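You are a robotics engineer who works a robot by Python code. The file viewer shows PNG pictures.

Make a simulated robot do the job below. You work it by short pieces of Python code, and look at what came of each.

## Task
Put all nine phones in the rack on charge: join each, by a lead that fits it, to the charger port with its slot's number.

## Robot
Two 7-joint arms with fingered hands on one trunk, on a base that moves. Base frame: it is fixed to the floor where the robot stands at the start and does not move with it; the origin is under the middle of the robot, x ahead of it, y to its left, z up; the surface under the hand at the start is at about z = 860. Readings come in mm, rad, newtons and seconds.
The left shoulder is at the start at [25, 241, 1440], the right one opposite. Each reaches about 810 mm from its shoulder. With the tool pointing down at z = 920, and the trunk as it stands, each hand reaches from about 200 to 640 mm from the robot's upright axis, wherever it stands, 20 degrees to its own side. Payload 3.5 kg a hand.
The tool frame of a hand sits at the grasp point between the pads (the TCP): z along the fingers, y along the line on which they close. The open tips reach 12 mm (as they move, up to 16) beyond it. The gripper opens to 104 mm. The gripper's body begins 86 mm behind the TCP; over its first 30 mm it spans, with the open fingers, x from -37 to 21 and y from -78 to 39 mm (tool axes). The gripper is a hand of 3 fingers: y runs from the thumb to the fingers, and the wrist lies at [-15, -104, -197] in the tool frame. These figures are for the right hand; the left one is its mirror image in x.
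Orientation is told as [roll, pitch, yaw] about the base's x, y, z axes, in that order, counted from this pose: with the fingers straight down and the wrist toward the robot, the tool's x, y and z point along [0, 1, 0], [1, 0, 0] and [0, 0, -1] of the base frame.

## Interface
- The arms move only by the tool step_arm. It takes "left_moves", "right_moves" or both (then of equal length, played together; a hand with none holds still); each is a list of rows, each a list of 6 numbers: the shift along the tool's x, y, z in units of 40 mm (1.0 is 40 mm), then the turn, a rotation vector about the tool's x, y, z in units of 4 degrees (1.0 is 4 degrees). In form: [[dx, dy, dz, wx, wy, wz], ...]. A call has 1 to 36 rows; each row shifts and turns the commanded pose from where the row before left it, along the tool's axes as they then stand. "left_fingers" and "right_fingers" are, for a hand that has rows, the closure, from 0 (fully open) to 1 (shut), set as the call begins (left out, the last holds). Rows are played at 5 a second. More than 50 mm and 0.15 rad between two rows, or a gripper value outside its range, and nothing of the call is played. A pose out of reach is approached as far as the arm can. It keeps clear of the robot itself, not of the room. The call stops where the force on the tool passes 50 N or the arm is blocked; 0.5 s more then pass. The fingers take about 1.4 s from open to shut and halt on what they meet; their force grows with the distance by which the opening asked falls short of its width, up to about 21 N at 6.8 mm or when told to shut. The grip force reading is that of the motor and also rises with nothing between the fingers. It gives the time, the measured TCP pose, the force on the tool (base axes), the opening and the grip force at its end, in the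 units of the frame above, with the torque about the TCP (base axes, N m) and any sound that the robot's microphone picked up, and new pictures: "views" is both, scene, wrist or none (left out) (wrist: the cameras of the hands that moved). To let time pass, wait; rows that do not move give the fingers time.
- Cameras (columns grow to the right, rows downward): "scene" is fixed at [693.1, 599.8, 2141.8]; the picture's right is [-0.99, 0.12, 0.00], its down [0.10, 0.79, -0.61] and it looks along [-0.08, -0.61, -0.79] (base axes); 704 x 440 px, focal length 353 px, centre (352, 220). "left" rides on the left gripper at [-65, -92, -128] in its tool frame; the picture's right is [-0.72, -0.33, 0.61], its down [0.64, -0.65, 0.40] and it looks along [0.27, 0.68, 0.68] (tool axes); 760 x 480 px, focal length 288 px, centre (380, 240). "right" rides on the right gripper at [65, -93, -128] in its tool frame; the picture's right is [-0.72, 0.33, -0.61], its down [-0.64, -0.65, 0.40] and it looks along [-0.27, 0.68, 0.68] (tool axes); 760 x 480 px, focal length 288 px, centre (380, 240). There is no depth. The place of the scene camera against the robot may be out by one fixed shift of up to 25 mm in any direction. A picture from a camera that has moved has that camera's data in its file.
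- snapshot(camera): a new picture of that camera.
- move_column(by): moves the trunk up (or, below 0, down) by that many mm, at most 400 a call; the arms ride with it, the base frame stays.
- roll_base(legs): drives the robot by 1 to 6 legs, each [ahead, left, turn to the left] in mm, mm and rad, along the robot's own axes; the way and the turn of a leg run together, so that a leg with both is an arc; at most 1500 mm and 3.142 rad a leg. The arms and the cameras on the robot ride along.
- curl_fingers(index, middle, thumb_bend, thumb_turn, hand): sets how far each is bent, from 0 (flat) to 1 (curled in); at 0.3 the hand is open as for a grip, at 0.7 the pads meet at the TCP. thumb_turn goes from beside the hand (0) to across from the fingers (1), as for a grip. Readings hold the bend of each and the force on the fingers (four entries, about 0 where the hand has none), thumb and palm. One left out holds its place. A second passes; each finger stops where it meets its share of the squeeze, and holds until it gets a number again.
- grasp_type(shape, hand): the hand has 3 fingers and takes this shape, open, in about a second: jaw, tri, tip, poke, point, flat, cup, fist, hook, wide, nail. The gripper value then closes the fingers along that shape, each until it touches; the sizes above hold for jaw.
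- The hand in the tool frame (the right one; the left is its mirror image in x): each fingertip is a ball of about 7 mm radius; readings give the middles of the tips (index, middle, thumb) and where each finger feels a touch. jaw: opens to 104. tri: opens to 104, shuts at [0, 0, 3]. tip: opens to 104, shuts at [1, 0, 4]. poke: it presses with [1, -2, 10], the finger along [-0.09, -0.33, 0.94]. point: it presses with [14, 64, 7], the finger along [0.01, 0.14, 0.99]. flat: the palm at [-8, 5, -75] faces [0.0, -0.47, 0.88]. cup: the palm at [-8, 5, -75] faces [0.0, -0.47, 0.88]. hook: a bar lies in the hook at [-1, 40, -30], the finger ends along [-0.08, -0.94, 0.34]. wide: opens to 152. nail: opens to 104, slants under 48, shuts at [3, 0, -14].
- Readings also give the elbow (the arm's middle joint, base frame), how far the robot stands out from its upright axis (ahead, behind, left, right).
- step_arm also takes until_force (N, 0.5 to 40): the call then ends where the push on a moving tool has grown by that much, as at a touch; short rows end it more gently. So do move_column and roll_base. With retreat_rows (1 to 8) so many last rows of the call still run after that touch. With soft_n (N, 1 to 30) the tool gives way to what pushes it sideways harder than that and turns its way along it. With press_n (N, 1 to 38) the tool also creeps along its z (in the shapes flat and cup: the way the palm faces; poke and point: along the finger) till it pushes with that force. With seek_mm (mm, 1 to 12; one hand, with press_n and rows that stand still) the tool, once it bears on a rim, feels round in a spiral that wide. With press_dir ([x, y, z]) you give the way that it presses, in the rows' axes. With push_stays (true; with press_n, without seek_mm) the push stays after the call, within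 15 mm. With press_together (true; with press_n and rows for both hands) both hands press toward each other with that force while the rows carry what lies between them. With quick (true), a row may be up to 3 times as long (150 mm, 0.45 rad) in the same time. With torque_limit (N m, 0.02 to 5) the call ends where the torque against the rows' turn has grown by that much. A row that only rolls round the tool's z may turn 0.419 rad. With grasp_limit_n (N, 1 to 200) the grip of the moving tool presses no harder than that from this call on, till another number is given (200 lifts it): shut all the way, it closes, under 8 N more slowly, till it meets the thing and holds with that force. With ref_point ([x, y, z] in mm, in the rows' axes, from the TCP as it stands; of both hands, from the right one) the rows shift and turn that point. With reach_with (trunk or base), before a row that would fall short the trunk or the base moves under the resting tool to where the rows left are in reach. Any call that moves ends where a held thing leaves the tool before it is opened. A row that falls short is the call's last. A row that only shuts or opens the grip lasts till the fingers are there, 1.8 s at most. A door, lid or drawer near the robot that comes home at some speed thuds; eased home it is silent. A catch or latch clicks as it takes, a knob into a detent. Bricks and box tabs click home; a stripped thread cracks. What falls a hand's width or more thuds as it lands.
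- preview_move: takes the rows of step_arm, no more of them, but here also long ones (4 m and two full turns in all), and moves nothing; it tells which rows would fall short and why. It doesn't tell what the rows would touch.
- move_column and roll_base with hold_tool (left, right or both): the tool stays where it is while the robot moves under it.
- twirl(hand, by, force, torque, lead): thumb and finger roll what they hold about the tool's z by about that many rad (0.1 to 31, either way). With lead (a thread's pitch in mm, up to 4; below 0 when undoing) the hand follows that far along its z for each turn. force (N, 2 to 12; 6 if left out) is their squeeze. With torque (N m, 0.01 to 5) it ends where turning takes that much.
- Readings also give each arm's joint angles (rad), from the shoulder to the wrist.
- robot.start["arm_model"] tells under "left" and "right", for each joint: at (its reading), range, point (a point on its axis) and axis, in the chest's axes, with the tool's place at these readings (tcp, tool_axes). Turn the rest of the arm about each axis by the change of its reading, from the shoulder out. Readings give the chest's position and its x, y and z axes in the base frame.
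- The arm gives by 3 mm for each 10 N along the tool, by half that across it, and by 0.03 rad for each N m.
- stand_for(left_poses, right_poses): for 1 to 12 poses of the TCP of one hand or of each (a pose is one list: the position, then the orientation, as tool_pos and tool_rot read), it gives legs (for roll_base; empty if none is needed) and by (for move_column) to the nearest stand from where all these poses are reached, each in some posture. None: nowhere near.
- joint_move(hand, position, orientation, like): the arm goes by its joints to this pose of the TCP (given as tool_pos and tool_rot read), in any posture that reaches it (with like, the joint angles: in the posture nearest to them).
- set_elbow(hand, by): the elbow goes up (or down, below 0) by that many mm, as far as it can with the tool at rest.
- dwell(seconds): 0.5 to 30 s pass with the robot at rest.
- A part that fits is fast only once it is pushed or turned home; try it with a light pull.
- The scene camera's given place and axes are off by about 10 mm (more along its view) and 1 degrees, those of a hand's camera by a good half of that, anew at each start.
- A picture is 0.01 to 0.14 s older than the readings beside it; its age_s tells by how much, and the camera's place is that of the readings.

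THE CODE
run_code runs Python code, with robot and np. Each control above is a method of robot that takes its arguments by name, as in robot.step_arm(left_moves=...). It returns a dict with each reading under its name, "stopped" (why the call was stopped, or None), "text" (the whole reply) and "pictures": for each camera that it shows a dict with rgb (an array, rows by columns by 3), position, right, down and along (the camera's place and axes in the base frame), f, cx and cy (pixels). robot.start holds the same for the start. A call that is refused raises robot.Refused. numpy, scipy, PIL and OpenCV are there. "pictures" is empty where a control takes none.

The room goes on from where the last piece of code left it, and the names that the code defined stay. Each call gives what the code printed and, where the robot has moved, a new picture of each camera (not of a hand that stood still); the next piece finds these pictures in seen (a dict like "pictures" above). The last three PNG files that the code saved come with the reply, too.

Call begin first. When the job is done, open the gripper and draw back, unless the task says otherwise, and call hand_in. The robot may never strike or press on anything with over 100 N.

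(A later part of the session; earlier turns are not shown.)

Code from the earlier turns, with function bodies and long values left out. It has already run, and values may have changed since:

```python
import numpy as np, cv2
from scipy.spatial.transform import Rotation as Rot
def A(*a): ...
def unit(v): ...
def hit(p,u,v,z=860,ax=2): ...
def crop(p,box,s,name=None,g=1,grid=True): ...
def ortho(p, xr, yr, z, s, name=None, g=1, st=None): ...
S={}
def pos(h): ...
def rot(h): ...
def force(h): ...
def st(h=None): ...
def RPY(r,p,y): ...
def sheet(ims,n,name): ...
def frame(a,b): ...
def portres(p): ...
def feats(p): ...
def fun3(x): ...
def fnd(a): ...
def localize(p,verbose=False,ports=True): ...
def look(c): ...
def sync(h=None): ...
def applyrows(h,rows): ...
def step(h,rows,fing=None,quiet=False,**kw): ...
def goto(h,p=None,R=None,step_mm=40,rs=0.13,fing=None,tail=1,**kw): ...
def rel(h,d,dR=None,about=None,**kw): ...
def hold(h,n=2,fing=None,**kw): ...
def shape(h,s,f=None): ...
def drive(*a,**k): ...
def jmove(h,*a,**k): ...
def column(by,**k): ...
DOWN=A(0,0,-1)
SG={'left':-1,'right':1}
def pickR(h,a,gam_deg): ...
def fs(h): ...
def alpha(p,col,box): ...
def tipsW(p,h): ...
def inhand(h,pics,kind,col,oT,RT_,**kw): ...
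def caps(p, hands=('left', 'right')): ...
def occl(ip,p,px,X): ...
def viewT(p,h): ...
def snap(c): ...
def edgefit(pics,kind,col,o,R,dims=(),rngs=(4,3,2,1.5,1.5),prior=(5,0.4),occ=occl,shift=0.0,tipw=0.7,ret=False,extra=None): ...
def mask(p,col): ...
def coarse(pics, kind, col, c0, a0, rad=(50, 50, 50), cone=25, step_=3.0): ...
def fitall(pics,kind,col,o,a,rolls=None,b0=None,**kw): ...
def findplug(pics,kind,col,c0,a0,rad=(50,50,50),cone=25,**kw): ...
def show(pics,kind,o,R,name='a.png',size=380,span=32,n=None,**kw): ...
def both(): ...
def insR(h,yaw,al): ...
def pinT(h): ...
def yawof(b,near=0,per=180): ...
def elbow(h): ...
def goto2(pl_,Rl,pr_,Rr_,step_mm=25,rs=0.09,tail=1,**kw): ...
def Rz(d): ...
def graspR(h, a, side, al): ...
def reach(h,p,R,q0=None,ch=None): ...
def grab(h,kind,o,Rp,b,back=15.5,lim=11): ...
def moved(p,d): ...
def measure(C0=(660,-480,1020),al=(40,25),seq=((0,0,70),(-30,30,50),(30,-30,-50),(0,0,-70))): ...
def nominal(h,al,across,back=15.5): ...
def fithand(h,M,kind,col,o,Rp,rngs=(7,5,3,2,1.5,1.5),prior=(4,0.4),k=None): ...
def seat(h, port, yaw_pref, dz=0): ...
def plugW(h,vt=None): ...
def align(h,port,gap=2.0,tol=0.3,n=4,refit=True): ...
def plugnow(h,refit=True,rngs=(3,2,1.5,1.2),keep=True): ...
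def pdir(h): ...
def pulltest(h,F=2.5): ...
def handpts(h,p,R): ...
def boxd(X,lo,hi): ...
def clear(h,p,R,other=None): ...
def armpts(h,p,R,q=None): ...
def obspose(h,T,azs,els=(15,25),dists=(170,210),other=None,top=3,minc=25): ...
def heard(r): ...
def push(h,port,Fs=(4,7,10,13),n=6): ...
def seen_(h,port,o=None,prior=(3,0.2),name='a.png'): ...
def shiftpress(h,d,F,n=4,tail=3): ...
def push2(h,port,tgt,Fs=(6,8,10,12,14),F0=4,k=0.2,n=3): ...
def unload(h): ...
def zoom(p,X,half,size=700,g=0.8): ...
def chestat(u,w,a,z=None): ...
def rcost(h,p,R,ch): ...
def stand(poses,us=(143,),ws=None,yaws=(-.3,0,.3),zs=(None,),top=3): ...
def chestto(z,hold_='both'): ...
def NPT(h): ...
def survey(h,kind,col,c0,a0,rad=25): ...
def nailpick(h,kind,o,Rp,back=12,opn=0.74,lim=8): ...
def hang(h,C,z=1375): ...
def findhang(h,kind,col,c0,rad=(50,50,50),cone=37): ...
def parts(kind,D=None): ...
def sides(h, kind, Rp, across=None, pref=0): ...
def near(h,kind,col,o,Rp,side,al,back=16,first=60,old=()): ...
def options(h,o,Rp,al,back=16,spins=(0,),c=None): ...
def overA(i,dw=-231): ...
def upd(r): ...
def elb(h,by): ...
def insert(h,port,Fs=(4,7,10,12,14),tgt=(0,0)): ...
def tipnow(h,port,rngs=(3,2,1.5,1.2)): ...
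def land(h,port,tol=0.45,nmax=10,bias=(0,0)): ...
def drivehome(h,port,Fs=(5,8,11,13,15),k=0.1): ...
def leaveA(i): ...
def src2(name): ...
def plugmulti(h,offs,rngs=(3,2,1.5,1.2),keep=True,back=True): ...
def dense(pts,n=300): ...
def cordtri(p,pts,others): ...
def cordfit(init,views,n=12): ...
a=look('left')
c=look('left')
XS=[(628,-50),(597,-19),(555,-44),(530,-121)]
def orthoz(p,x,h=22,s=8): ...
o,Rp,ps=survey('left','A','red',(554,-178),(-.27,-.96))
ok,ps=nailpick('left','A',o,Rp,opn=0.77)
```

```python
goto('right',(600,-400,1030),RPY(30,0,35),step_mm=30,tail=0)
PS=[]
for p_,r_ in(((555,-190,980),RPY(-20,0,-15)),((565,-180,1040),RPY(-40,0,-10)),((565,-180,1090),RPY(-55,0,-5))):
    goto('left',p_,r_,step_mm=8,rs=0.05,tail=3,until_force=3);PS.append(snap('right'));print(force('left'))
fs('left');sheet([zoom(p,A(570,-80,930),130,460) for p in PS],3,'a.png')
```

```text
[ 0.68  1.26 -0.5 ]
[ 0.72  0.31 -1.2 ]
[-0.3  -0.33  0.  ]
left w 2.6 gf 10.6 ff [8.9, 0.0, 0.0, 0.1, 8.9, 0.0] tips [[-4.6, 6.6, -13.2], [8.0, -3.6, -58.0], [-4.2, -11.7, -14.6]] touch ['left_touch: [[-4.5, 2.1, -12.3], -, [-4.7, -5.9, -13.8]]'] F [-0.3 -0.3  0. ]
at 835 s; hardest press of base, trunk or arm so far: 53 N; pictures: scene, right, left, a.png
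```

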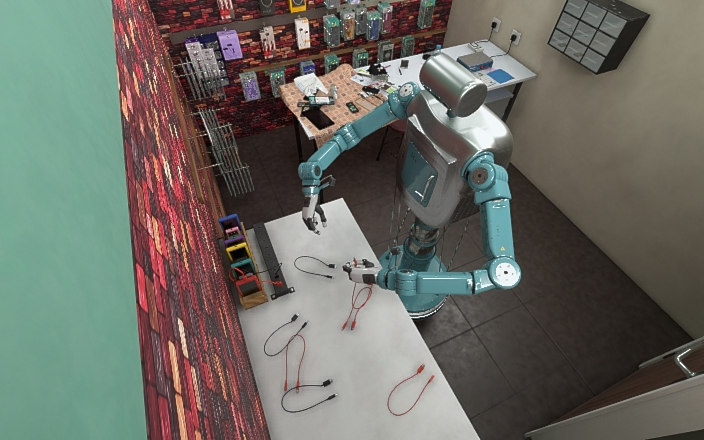

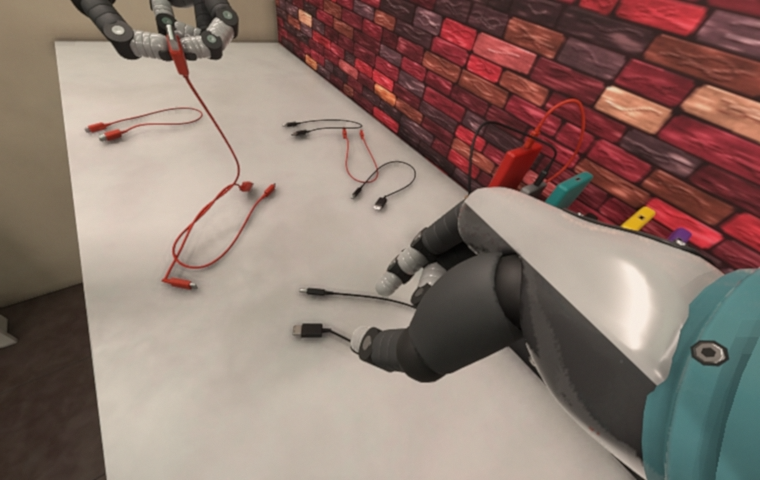

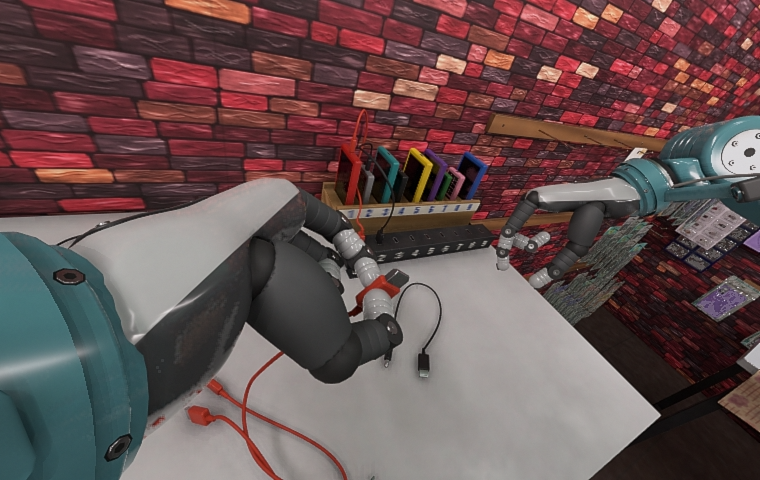

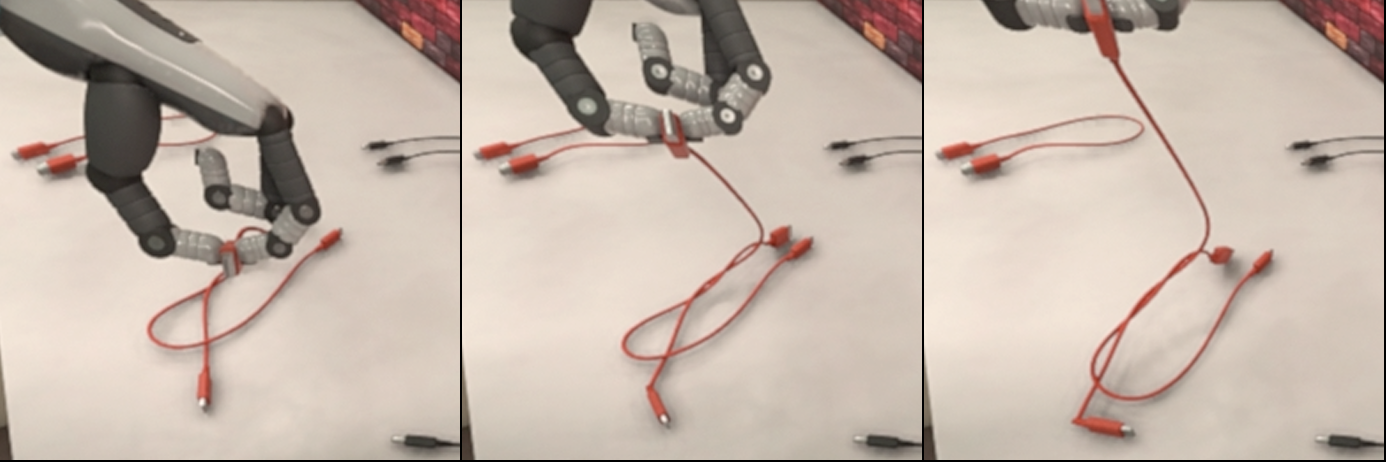

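```python
upd(robot.dwell(seconds=2));a,b=both()
sheet([crop(a,(150,310,390,480),3,grid=False),crop(b,(130,130,330,310),3.5,grid=False)],2,'a.png')
for uv in((247,187),(270,190),(180,284),(238,180)):print(hit(b,uv,866))
```

```text
Traceback (most recent call last):
  File "code117", line 3, in <module>
    for uv in((247,187),(270,190),(180,284),(238,180)):print(hit(b,uv,866))
                                                             ~~~^^^^^^^^^^
TypeError: unsupported operand type(s) for -: 'tuple' and 'float'
at 838 s; hardest press of base, trunk or arm so far: 53 N; pictures: scene, a.png
```

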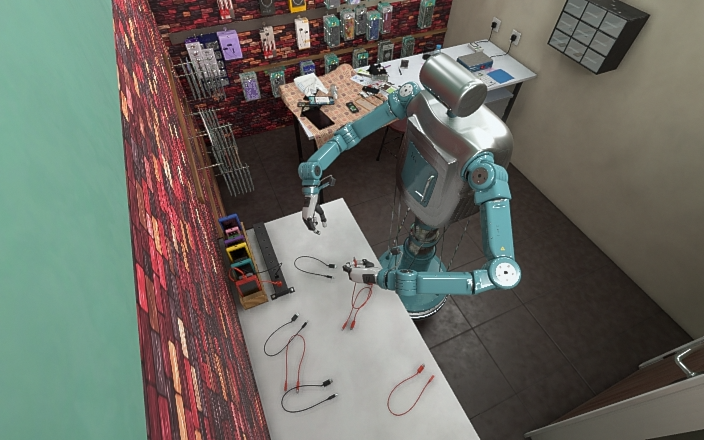

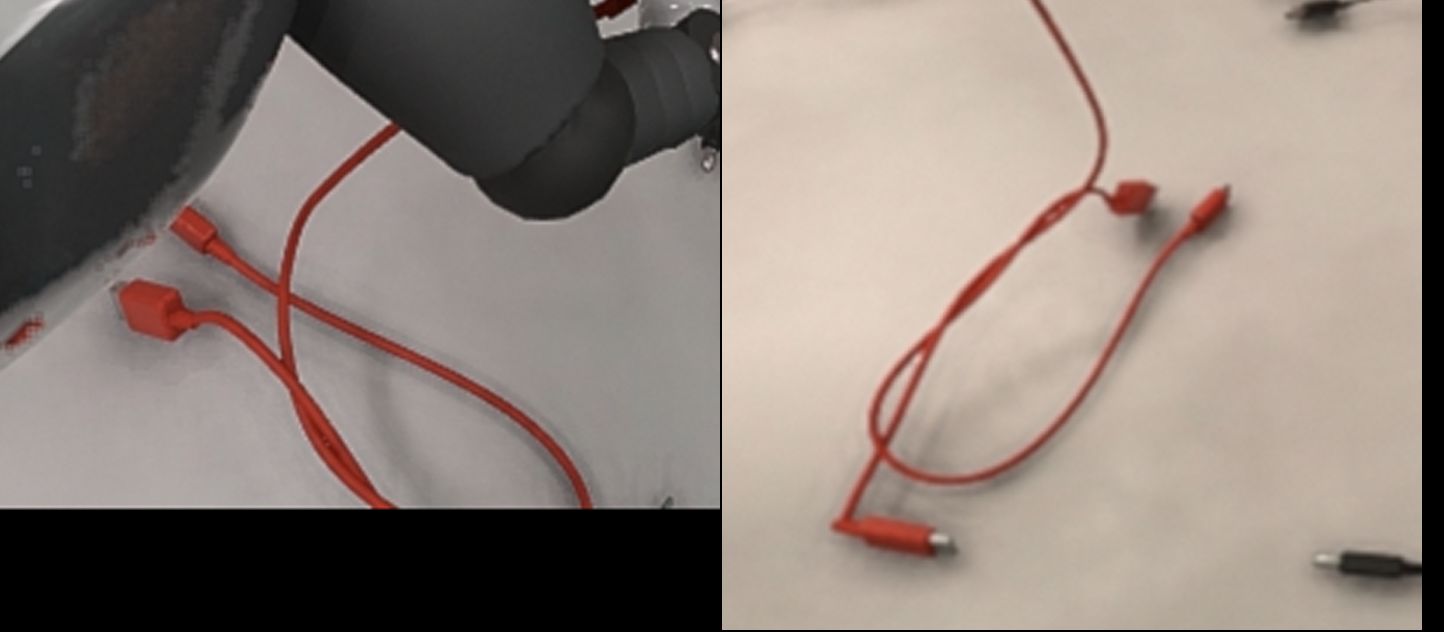

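```python
goto('right',(610,-330,1030),RPY(40,0,35),step_mm=30,tail=0)
PS=[]
for p_,r_ in(((590,-110,1110),RPY(-60,0,-5)),((610,-50,1130),RPY(-65,0,-5)),((620,-20,1170),RPY(-70,0,-5))):
    goto('left',p_,r_,step_mm=8,rs=0.05,tail=4,until_force=3);PS.append(snap('right'));print(force('left'))
fs('left');sheet([zoom(p,A(570,-80,930),130,460) for p in PS],3,'a.png')
```

```text
[ 0.19 -0.06 -0.6 ]
[ 0.08 -0.44 -0.1 ]
[-0.25 -0.86  0.  ]
left w 1.8 gf 9.9 ff [9.0, 0.0, 0.1, 0.1, 9.0, 0.1] tips [[-4.6, 6.6, -12.6], [8.0, -3.6, -58.0], [-1.3, -11.6, -14.5]] touch ['left_touch: [[-4.0, 2.5, -13.2], -, [-2.9, -5.8, -13.9]]'] F [-0.3 -0.9  0. ]
at 850 s; hardest press of base, trunk or arm so far: 53 N; pictures: scene, right, left, a.png
```

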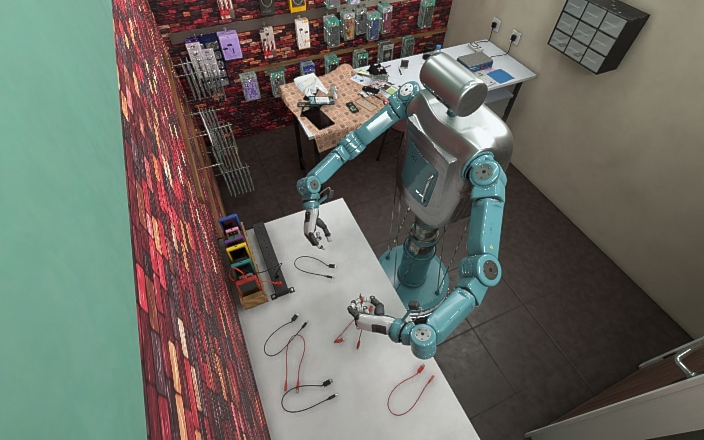

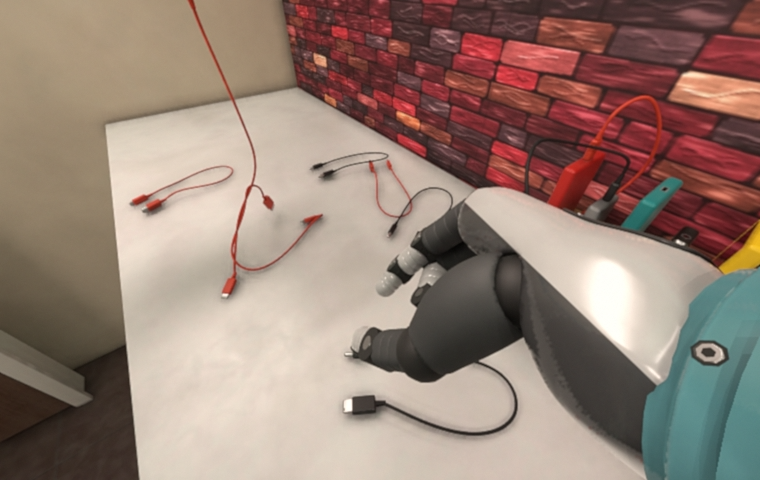

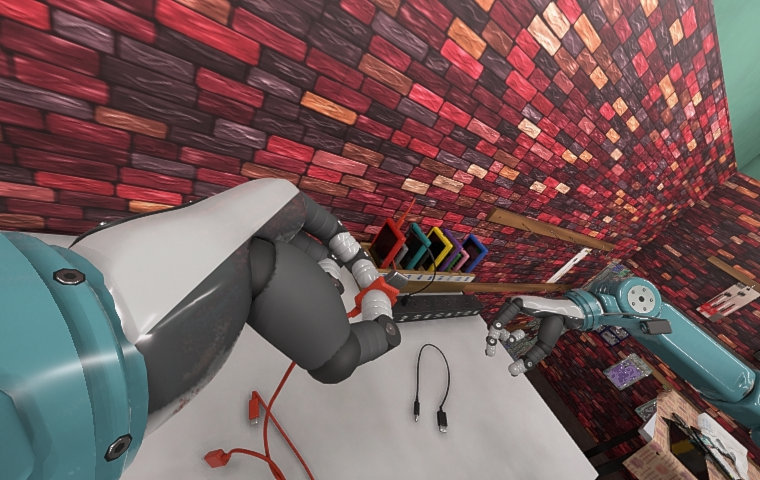

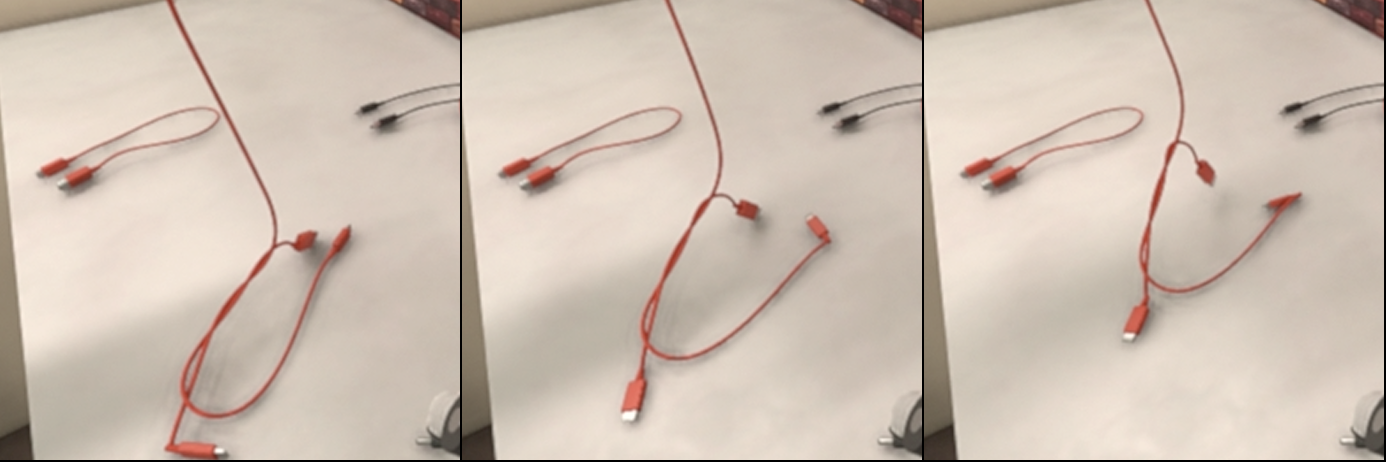

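```python
goto('left',(630,30,1120),RPY(-60,0,-5),step_mm=8,rs=0.05,tail=1)
goto('right',(610,-560,1050),RPY(30,0,20),step_mm=30,tail=0)
drive(70,-150,0,hold_tool='left');st()
PS=[]
goto('right',(600,-260,1030),RPY(35,0,35),step_mm=30,tail=0)
for p_,r_ in(((640,130,1040),RPY(-45,0,-5)),((640,210,980),RPY(-30,0,-5)),((640,290,970),RPY(-25,0,0))):
    goto('left',p_,r_,step_mm=10,rs=0.05,tail=4,until_force=3);PS.append(snap('right'));print(force('left'))
fs('left');sheet([zoom(p,A(610,0,880),130,460) for p in PS],3,'a.png')
```

```text
SHORT left [ -1.59 -10.91   9.9 ] stops so far: 2
goto off left [ -1.59 -10.91   9.9 ] [-0.03  0.   -0.  ]
left p [ 628.56   15.71 1131.7 ] rpy [-61.7   0.1  -5.2] F [-0.1 -0.1 -0.1] w 2.0 gf 9.9 q [ 0.86  0.83 -0.79  1.47  1.87 -0.72  0.38]
right p [ 606.39 -315.28 1051.4 ] rpy [30.   0.  19.8] F [0.3 0.9 0.7] w 25.7 gf 0.0 q [ 0.85  0.69 -0.74  1.53  1.31 -1.03  0.3 ]
base [  69.64 -153.79   -0.  ] chest [  85.11 -157.2  1331.5 ] t 861.8 stopped None
[ 0.66  0.12 -0.3 ]
[-0.05 -0.51  0.3 ]
[-0.12 -0.07  0.  ]
left w 1.6 gf 10.0 ff [9.3, 0.0, 0.0, 0.0, 9.4, 0.0] tips [[-4.6, 6.6, -12.6], [8.0, -3.6, -58.0], [-1.9, -11.4, -14.4]] touch ['left_touch: [[-3.1, 1.9, -13.3], -, [-3.4, -5.9, -13.3]]'] F [-0.1 -0.1  0. ]
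at 879 s; hardest press of base, trunk or arm so far: 53 N; pictures: scene, right, left, a.png
```

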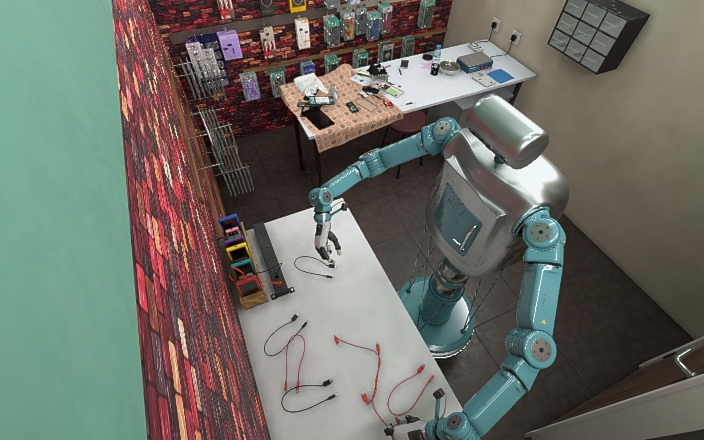

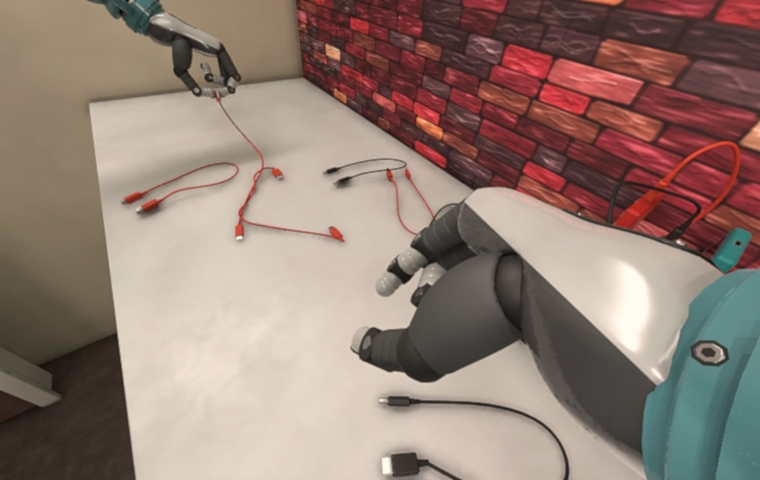

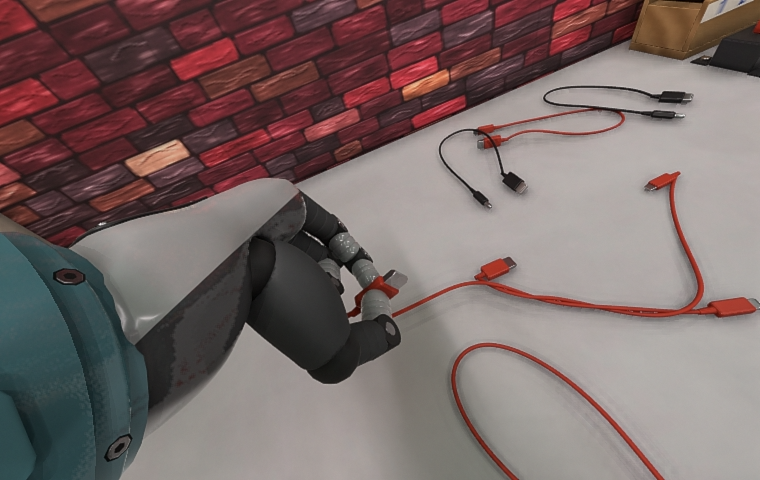

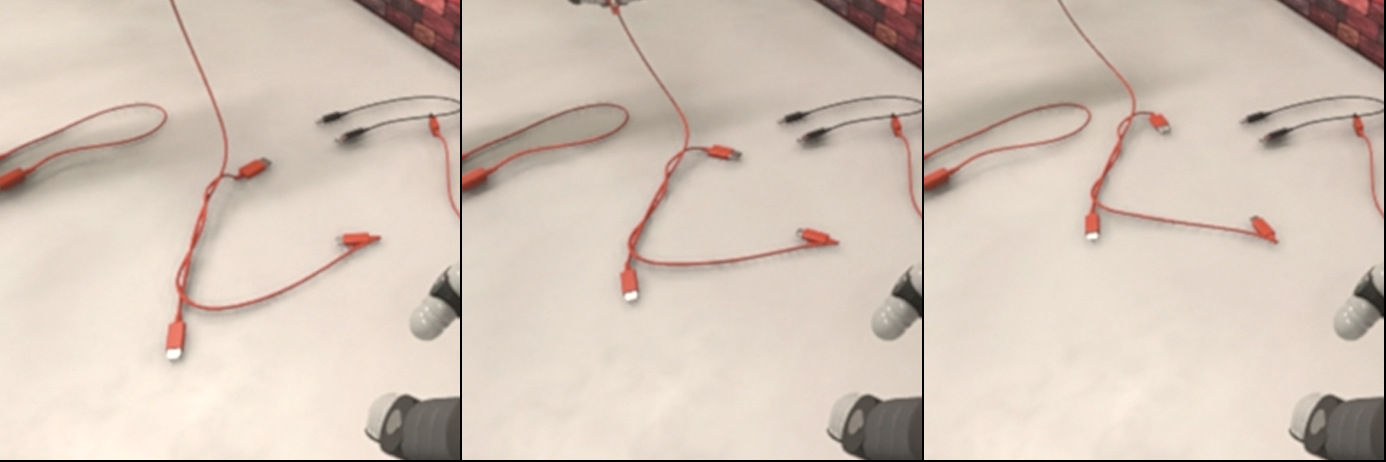

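```python
a,b=both()
sheet([ortho(a,(520,800),(-90,260),864,2.0),ortho(b,(520,800),(-90,260),864,2.0)],2,'a.png')
```

```text
at 879 s; hardest press of base, trunk or arm so far: 53 N; pictures: a.png
```

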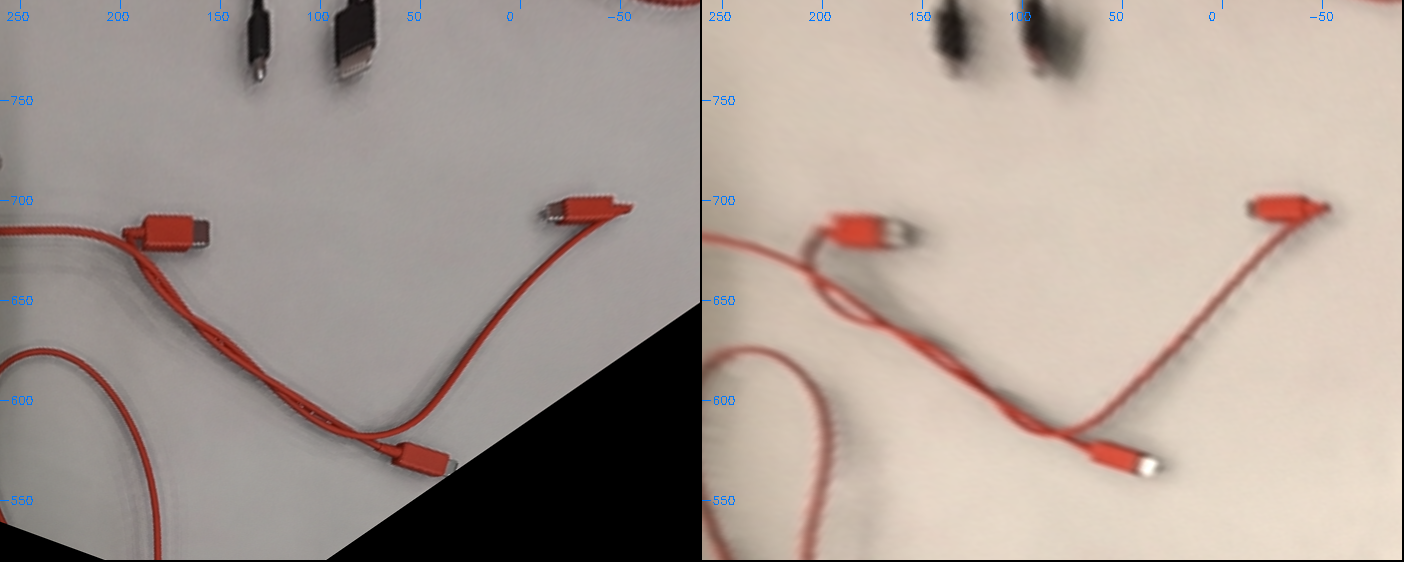

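```python
drive(70,-30,0,hold_tool='left')
goto('left',(670,390,970),RPY(-20,0,0),step_mm=10,rs=0.05,tail=4,until_force=3)
shape('right','nail',0.74)
goto('right',(640,-60,980),RPY(25,0,10),step_mm=30,tail=3)
a,b=both();st()
sheet([ortho(a,(540,800),(-60,330),864,1.8),ortho(b,(540,800),(-60,330),864,1.8)],2,'a.png')
```

```text
left p [670.41 392.3  968.9 ] rpy [-19.7   0.1  -0.1] F [-0.3  0.4 -0.2] w 1.9 gf 10.4 q [ 0.98  0.77 -0.84  0.74  1.6  -0.84 -0.27]
right p [641.05 -59.15 981.3 ] rpy [25.  -0.2 10. ] F [ 0.1  0.7 -0.1] w 25.9 gf 0.0 q [ 0.87  0.31 -0.93  1.31  0.76 -0.91  0.71]
base [ 65.17 -35.74   0.  ] chest [  85.56  -34.44 1332.  ] t 891.9 stopped None
at 892 s; hardest press of base, trunk or arm so far: 53 N; pictures: scene, right, left, a.png
```

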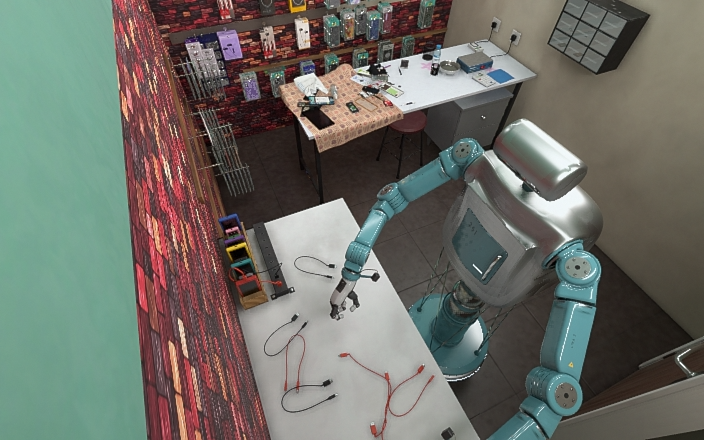

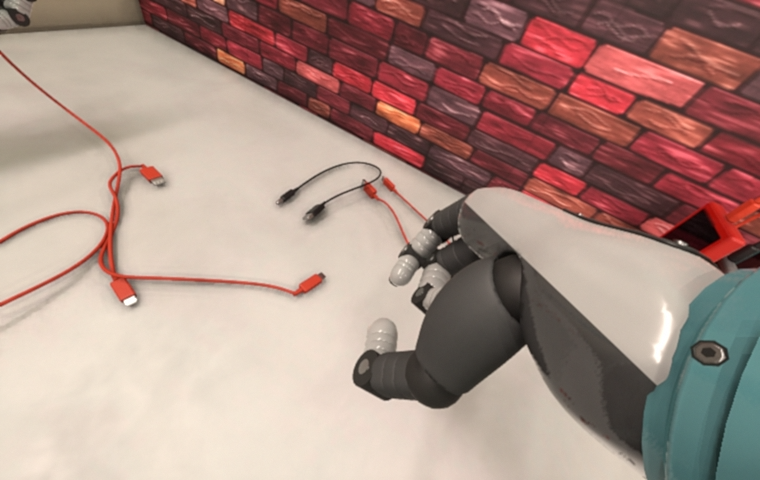

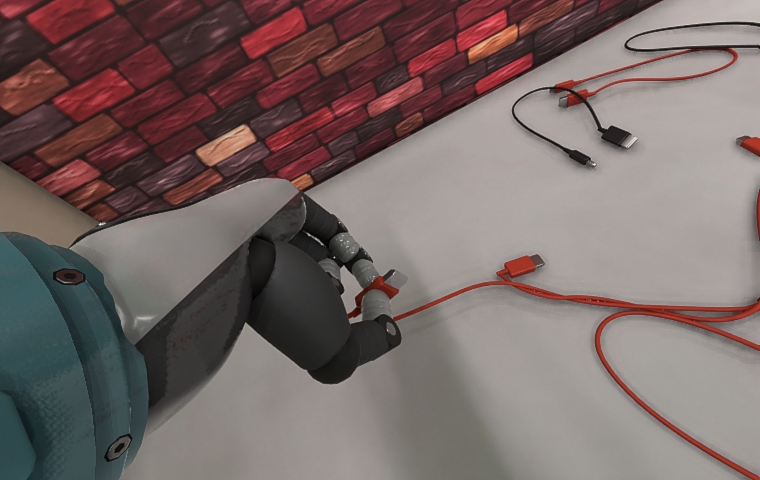

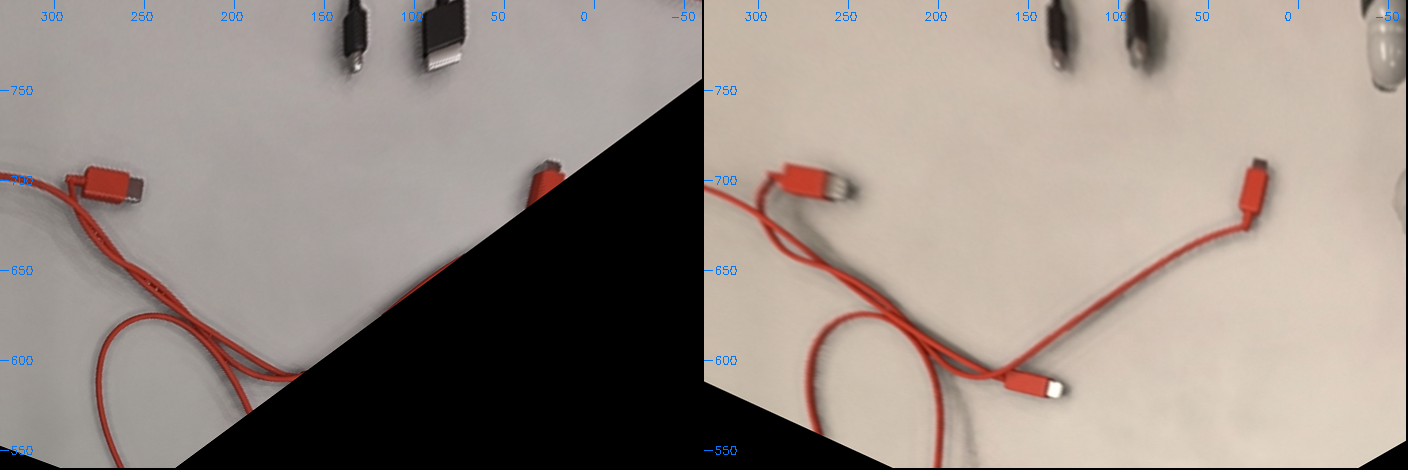

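```python
code='''
def survey(h,kind,col,c0,a0,rad=25,flip=1):
    a=unit([a0[0],a0[1],0]);f=a*flip;R=pickR(h,f,0);c=A(c0[0],c0[1],866);ps=[]
    goto(h,c-f*90+A(0,0,90),Rot.from_rotvec(R[:,1]*np.radians(20)*SG[h]).as_matrix()@R,tail=3);ps.append(look(h))
    goto(h,c-f*25+A(0,0,45)+R[:,1]*10,Rot.from_rotvec(-R[:,1]*np.radians(10)*SG[h]).as_matrix()@R,tail=3);ps.append(look(h))
    o,Rp,info=findplug(ps,kind,col,c,a,rad=(rad,rad,3),cone=25,shift=0.5);print('survey',o,'a',Rp[:,0],'b',Rp[:,1],info,[p['nloc'] for p in ps])
    return o,Rp,ps
def nailpick(h,kind,o,Rp,back=12,opn=0.74,lim=8,flip=1):
    a=unit([Rp[0,0],Rp[1,0],0]);R=pickR(h,a*flip,0);G=o-back*Rp[:,0];G[2]=868
    hold(h,2,opn)
    goto(h,G-R@NPT(h)+A(0,0,22),R,step_mm=15,tail=2)
    me=look(h);d=G-np.mean(tipsW(me,h),0);print('nail corr',d);d[2]=0;rel(h,d)
    rel(h,(0,0,-12),step_mm=4,tail=0,until_force=3,quiet=True)
    for i in range(3):
        rel(h,(0,0,-14),step_mm=1.5,tail=0,until_force=3,quiet=True);hold(h,4,press_n=3)
        z=np.mean([t[2] for t in tipsW(look(h),h)]);print('tips z',round(z,1))
        if z<869:break
    hold(h,6,1.0,press_n=3,grasp_limit_n=5);fs(h);p1=look(h)
    rel(h,(0,0,12),step_mm=3,tail=1);hold(h,3,1.0,grasp_limit_n=lim);fs(h);p2=look(h)
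    return S[h+'_finger forces'][0]>2 and S[h+'_finger forces'][4]>2,[me,p1,p2]
'''
open('lib34.py','w').write(code);exec(code)
print(reach('right',(694,24,860),pickR('right',A(-.98,.2,0),0)))
o,Rp,ps=survey('right','C','red',(694,24),(.98,-.2),flip=-1) if False else (None,None,None)
R=pickR('right',A(-.98,.2,0),0)
goto('right',(700,0,950),RPY(10,0,40),tail=0);goto('right',(740,15,930),Rot.from_rotvec(R[:,1]*np.radians(15)).as_matrix()@R,tail=3);p1=look('right')
goto('right',(700,30,910),Rot.from_rotvec(-R[:,1]*np.radians(10)).as_matrix()@R,tail=3);p2=look('right');ps=[p1,p2]
o,Rp,info=findplug(ps,'C','red',A(694,24,865),A(.98,-.2,0),rad=(20,20,3),cone=25,shift=0.5);print(o,Rp[:,0],Rp[:,1],info);st('right')
show(ps,'C',o,Rp,size=420,span=30)
```

```text
{'e': 66.8, 'mg': 0.16, 'j': 3, 'q': array([ 1.09, -0.22, -1.1 ,  0.2 ,  1.57, -0.68, -1.33]), 'el': array([ 362., -183., 1197.]), 'wr': array([ 598.,  -97., 1074.])}
SHORT right [-11.62  -8.45   7.3 ] stops so far: 2
goto off right [-11.62  -8.45   7.3 ] [ 0.04  0.02 -0.09]
SHORT right [-51.56 -23.25  27.2 ] stops so far: 2
goto off right [-51.56 -23.25  27.2 ] [-0.02 -0.04 -0.77]
SHORT right [-11.98 -38.97  44.3 ] stops so far: 2
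goto off right [-11.98 -38.97  44.3 ] [ 0.23  0.33 -0.73]
[709.92  24.38 853.94] [ 0.96 -0.25  0.09] [-0.27 -0.88  0.39] {'n': 169, 'med': 0.08, 'good': 160, 'sh': [[0.4, -0.3], [-0.4, 0.4]], 'alt': [160, 154, 147, 145], 'coarse': 0.98}
right p [688.02  -8.97 954.3 ] rpy [12.2 -0.7 35.7] F [-0.2 -0.5  0.6] w 25.9 gf 0.1 q [ 1.22 -0.2  -0.88  0.18  1.24 -0.76 -0.46]
at 894 s; hardest press of base, trunk or arm so far: 53 N; pictures: scene, right, a.png
```

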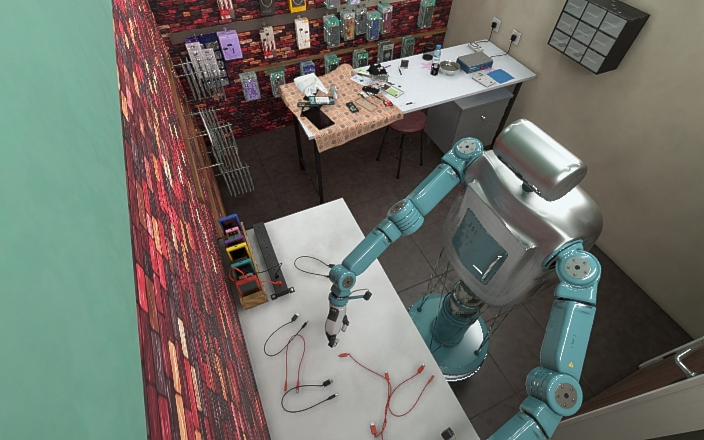

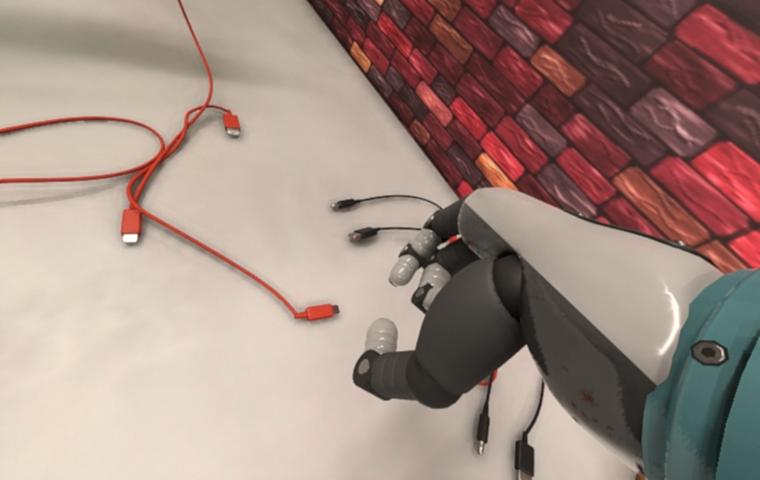

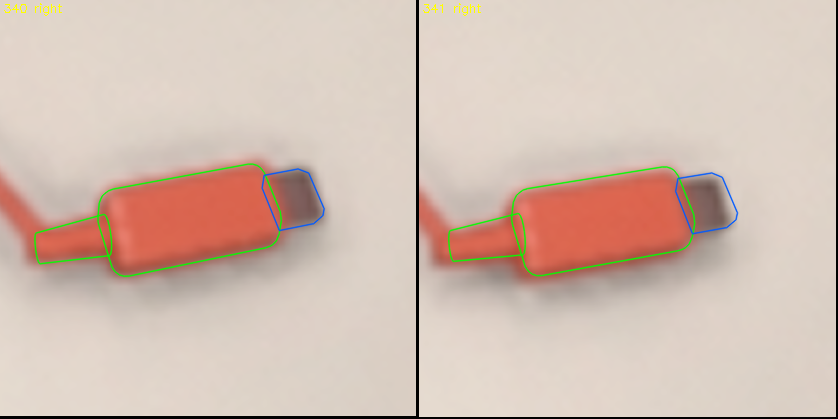

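```python
R=pickR('right',A(-.98,.2,0),0)
goto('right',(640,-40,1000),RPY(15,0,30))
s=stand([('left',pos('left'),rot('left')),('right',A(694,24,855),R),('right',A(740,15,930),Rot.from_rotvec(R[:,1]*np.radians(15)).as_matrix()@R)],us=(100,140),ws=(0,60,120,180),yaws=(0,.2,.4),zs=(1250,1300))
chestto(s[3]);drive(*s[:3],hold_tool='both');st()
goto('right',(700,0,950),RPY(10,0,50),tail=0);goto('right',(740,15,930),Rot.from_rotvec(R[:,1]*np.radians(15)).as_matrix()@R,tail=3);p1=look('right')
goto('right',(700,30,910),Rot.from_rotvec(-R[:,1]*np.radians(10)).as_matrix()@R,tail=3);p2=look('right');ps=[p1,p2]
o,Rp,info=findplug(ps,'C','red',A(694,24,865),A(.98,-.2,0),rad=(20,20,3),cone=25,shift=0.5);print(o,Rp[:,0],Rp[:,1],info);st('right')
show(ps,'C',o,Rp,size=420,span=30)
```

```text
stand [(np.float64(0.38), 140, 0, 0.2, 1250), (np.float64(0.42), 100, 0, 0.4, 1250), (np.float64(0.43), 140, 60, 0.2, 1250)]
left p [669.01 391.46 969.9 ] rpy [-20.1   0.1   0.3] F [ 0.1 -0.7  0.1] w 2.0 gf 10.0 q [ 1.05  0.86 -0.93  1.38  1.36 -0.94  0.24]
right p [639.15 -40.46 997.5 ] rpy [14.8 -0.1 29.9] F [ 0.2 -0.3  0. ] w 25.9 gf 0.1 q [ 1.02  0.87 -1.01  2.05  0.97 -1.14  0.82]
base [147.96   4.44   0.2 ] chest [ 176.34    9.12 1253.3 ] t 901.7 stopped None
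[705.38  24.4  861.94] [ 0.97 -0.25  0.05] [-0.25 -0.92  0.31] {'n': 208, 'med': 0.17, 'good': 187, 'sh': [[-0.5, 0.5], [0.5, -0.2]], 'alt': [187, 180, 165, 165], 'coarse': 0.97}
right p [699.17  30.39 911.1 ] rpy [-9.9 -0.2 78.3] F [ 0.4  1.2 -0.1] w 25.9 gf 0.0 q [ 1.11  0.53 -1.22  1.49  1.16 -0.91 -0.37]
at 906 s; hardest press of base, trunk or arm so far: 53 N; pictures: scene, right, a.png
```

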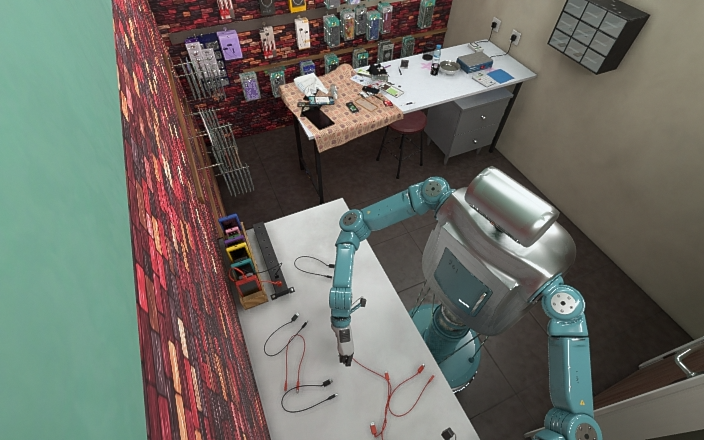

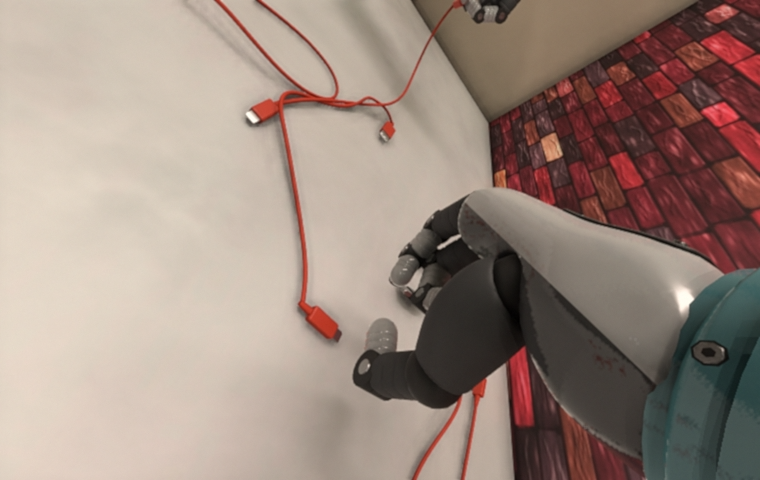

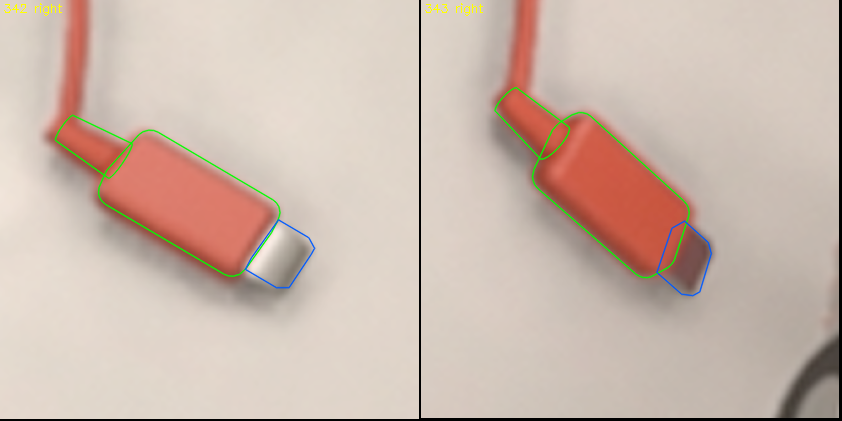

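```python
a_=unit([Rp[0,0],Rp[1,0],0])
o,Rp,info=edgefit(ps,'C','red',A(o[0],o[1],864.2),frame(a_,np.cross(DOWN,a_)),rngs=(5,4,3,2,1.5),shift=1.0,extra=lambda o2,R2:np.r_[(o2[2]-864.2)/.1,R2[2,0]/.005,R2[2,1]/.01]);print(o,Rp[:,0],info)
ok,ps=nailpick('right','C',o,Rp,opn=0.77,flip=-1);print(ok)
sheet([zoom(p,o,60,420) for p in ps],3,'a.png')
```

```text
[705.25  24.92 864.11] [ 0.98 -0.22 -0.  ] {'n': 217, 'med': 0.38, 'good': 129, 'sh': [[-0.8, 1.8], [-1.5, 0.7]]}
nail corr [ -1.6   -0.38 -23.93]
tips z 868.4
right w 8.6 gf 5.2 ff [7.5, 0.0, 0.0, 0.0, 5.0, 0.1] tips [[3.0, 9.6, -14.0], [-9.2, -4.4, -54.3], [3.6, -13.0, -15.8]] touch ['right_touch: [[2.8, 8.0, -10.0], -, [1.2, -6.7, -12.7]]'] F [-0.6 -0.   2.9]
right w 7.4 gf 7.5 ff [6.8, 0.0, 0.1, 0.0, 6.9, 0.1] tips [[3.0, 9.6, -14.0], [-9.8, -1.6, -57.8], [2.8, -13.2, -14.5]] touch ['right_touch: [[2.5, 4.9, -12.1], -, [1.4, -6.9, -12.7]]'] F [-0.1  0.7  0. ]
True
at 917 s; hardest press of base, trunk or arm so far: 53 N; pictures: scene, right, a.png
```

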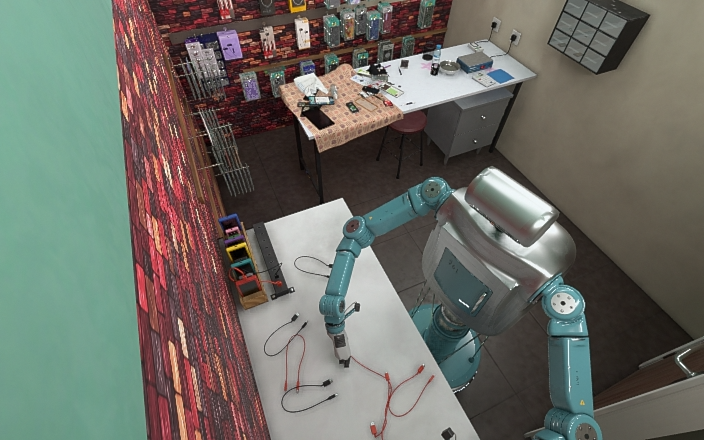

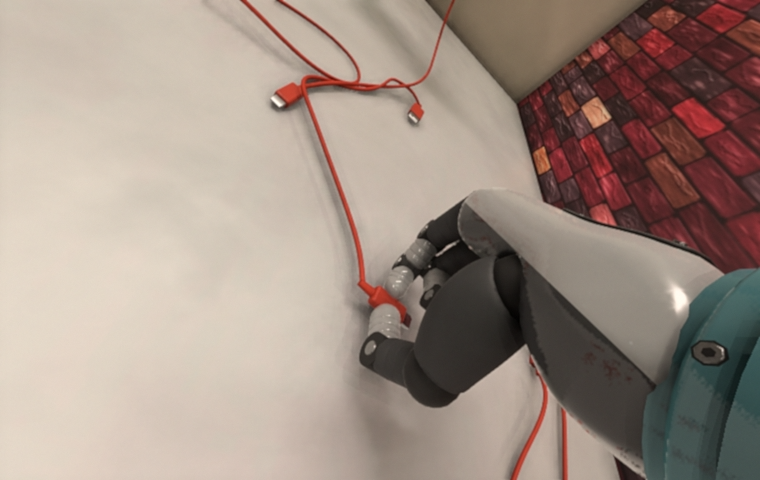

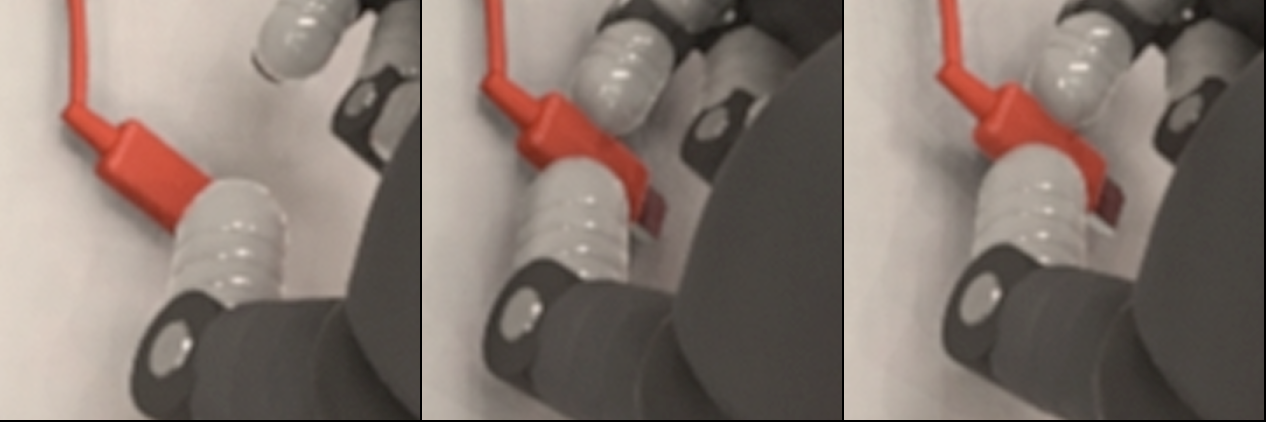

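```python
PS=[]
for p_,r_ in(((685,-10,900),RPY(0,0,30)),((660,-90,915),RPY(5,0,5)),((635,-170,925),RPY(5,0,0)),((615,-230,930),RPY(5,0,-5))):
    r=goto('right',p_,r_,step_mm=8,rs=0.06,tail=3,until_force=2);PS.append(snap('left'));print(force('left'),force('right'))
    if r['stopped']:break
fs('left');fs('right');sheet([crop(p,(330,130,760,400),1.6,grid=False) for p in PS],2,'a.png')
```

```text
[-0.98 -0.13 -1.1 ] [ 0.14 -0.25  0.1 ]
[ 0.55 -0.27  0.3 ] [ 0.64 -0.29 -0.7 ]
[ 0.19 -0.06 -0.2 ] [0.75 1.13 1.1 ]
[-0.24 -0.45 -0.3 ] [-0.71  0.42 -0.1 ]
left w 1.6 gf 9.8 ff [8.8, 0.0, 0.0, 0.0, 8.8, 0.0] tips [[-3.8, 6.2, -13.0], [8.0, -3.6, -58.0], [-2.5, -12.1, -15.1]] touch ['left_touch: [[-2.5, 2.3, -12.0], -, [-2.3, -5.3, -12.5]]'] F [-0.2 -0.5 -0.3]
right w 6.4 gf 8.1 ff [6.2, 0.1, 0.0, 0.0, 6.1, 0.0] tips [[2.6, 9.6, -14.0], [-9.8, -1.6, -57.8], [2.3, -13.0, -15.1]] touch ['right_touch: [[1.2, 5.6, -11.0], -, [1.7, -8.1, -11.5]]'] F [-0.7  0.4 -0.1]
at 933 s; hardest press of base, trunk or arm so far: 53 N; pictures: scene, right, a.png
```

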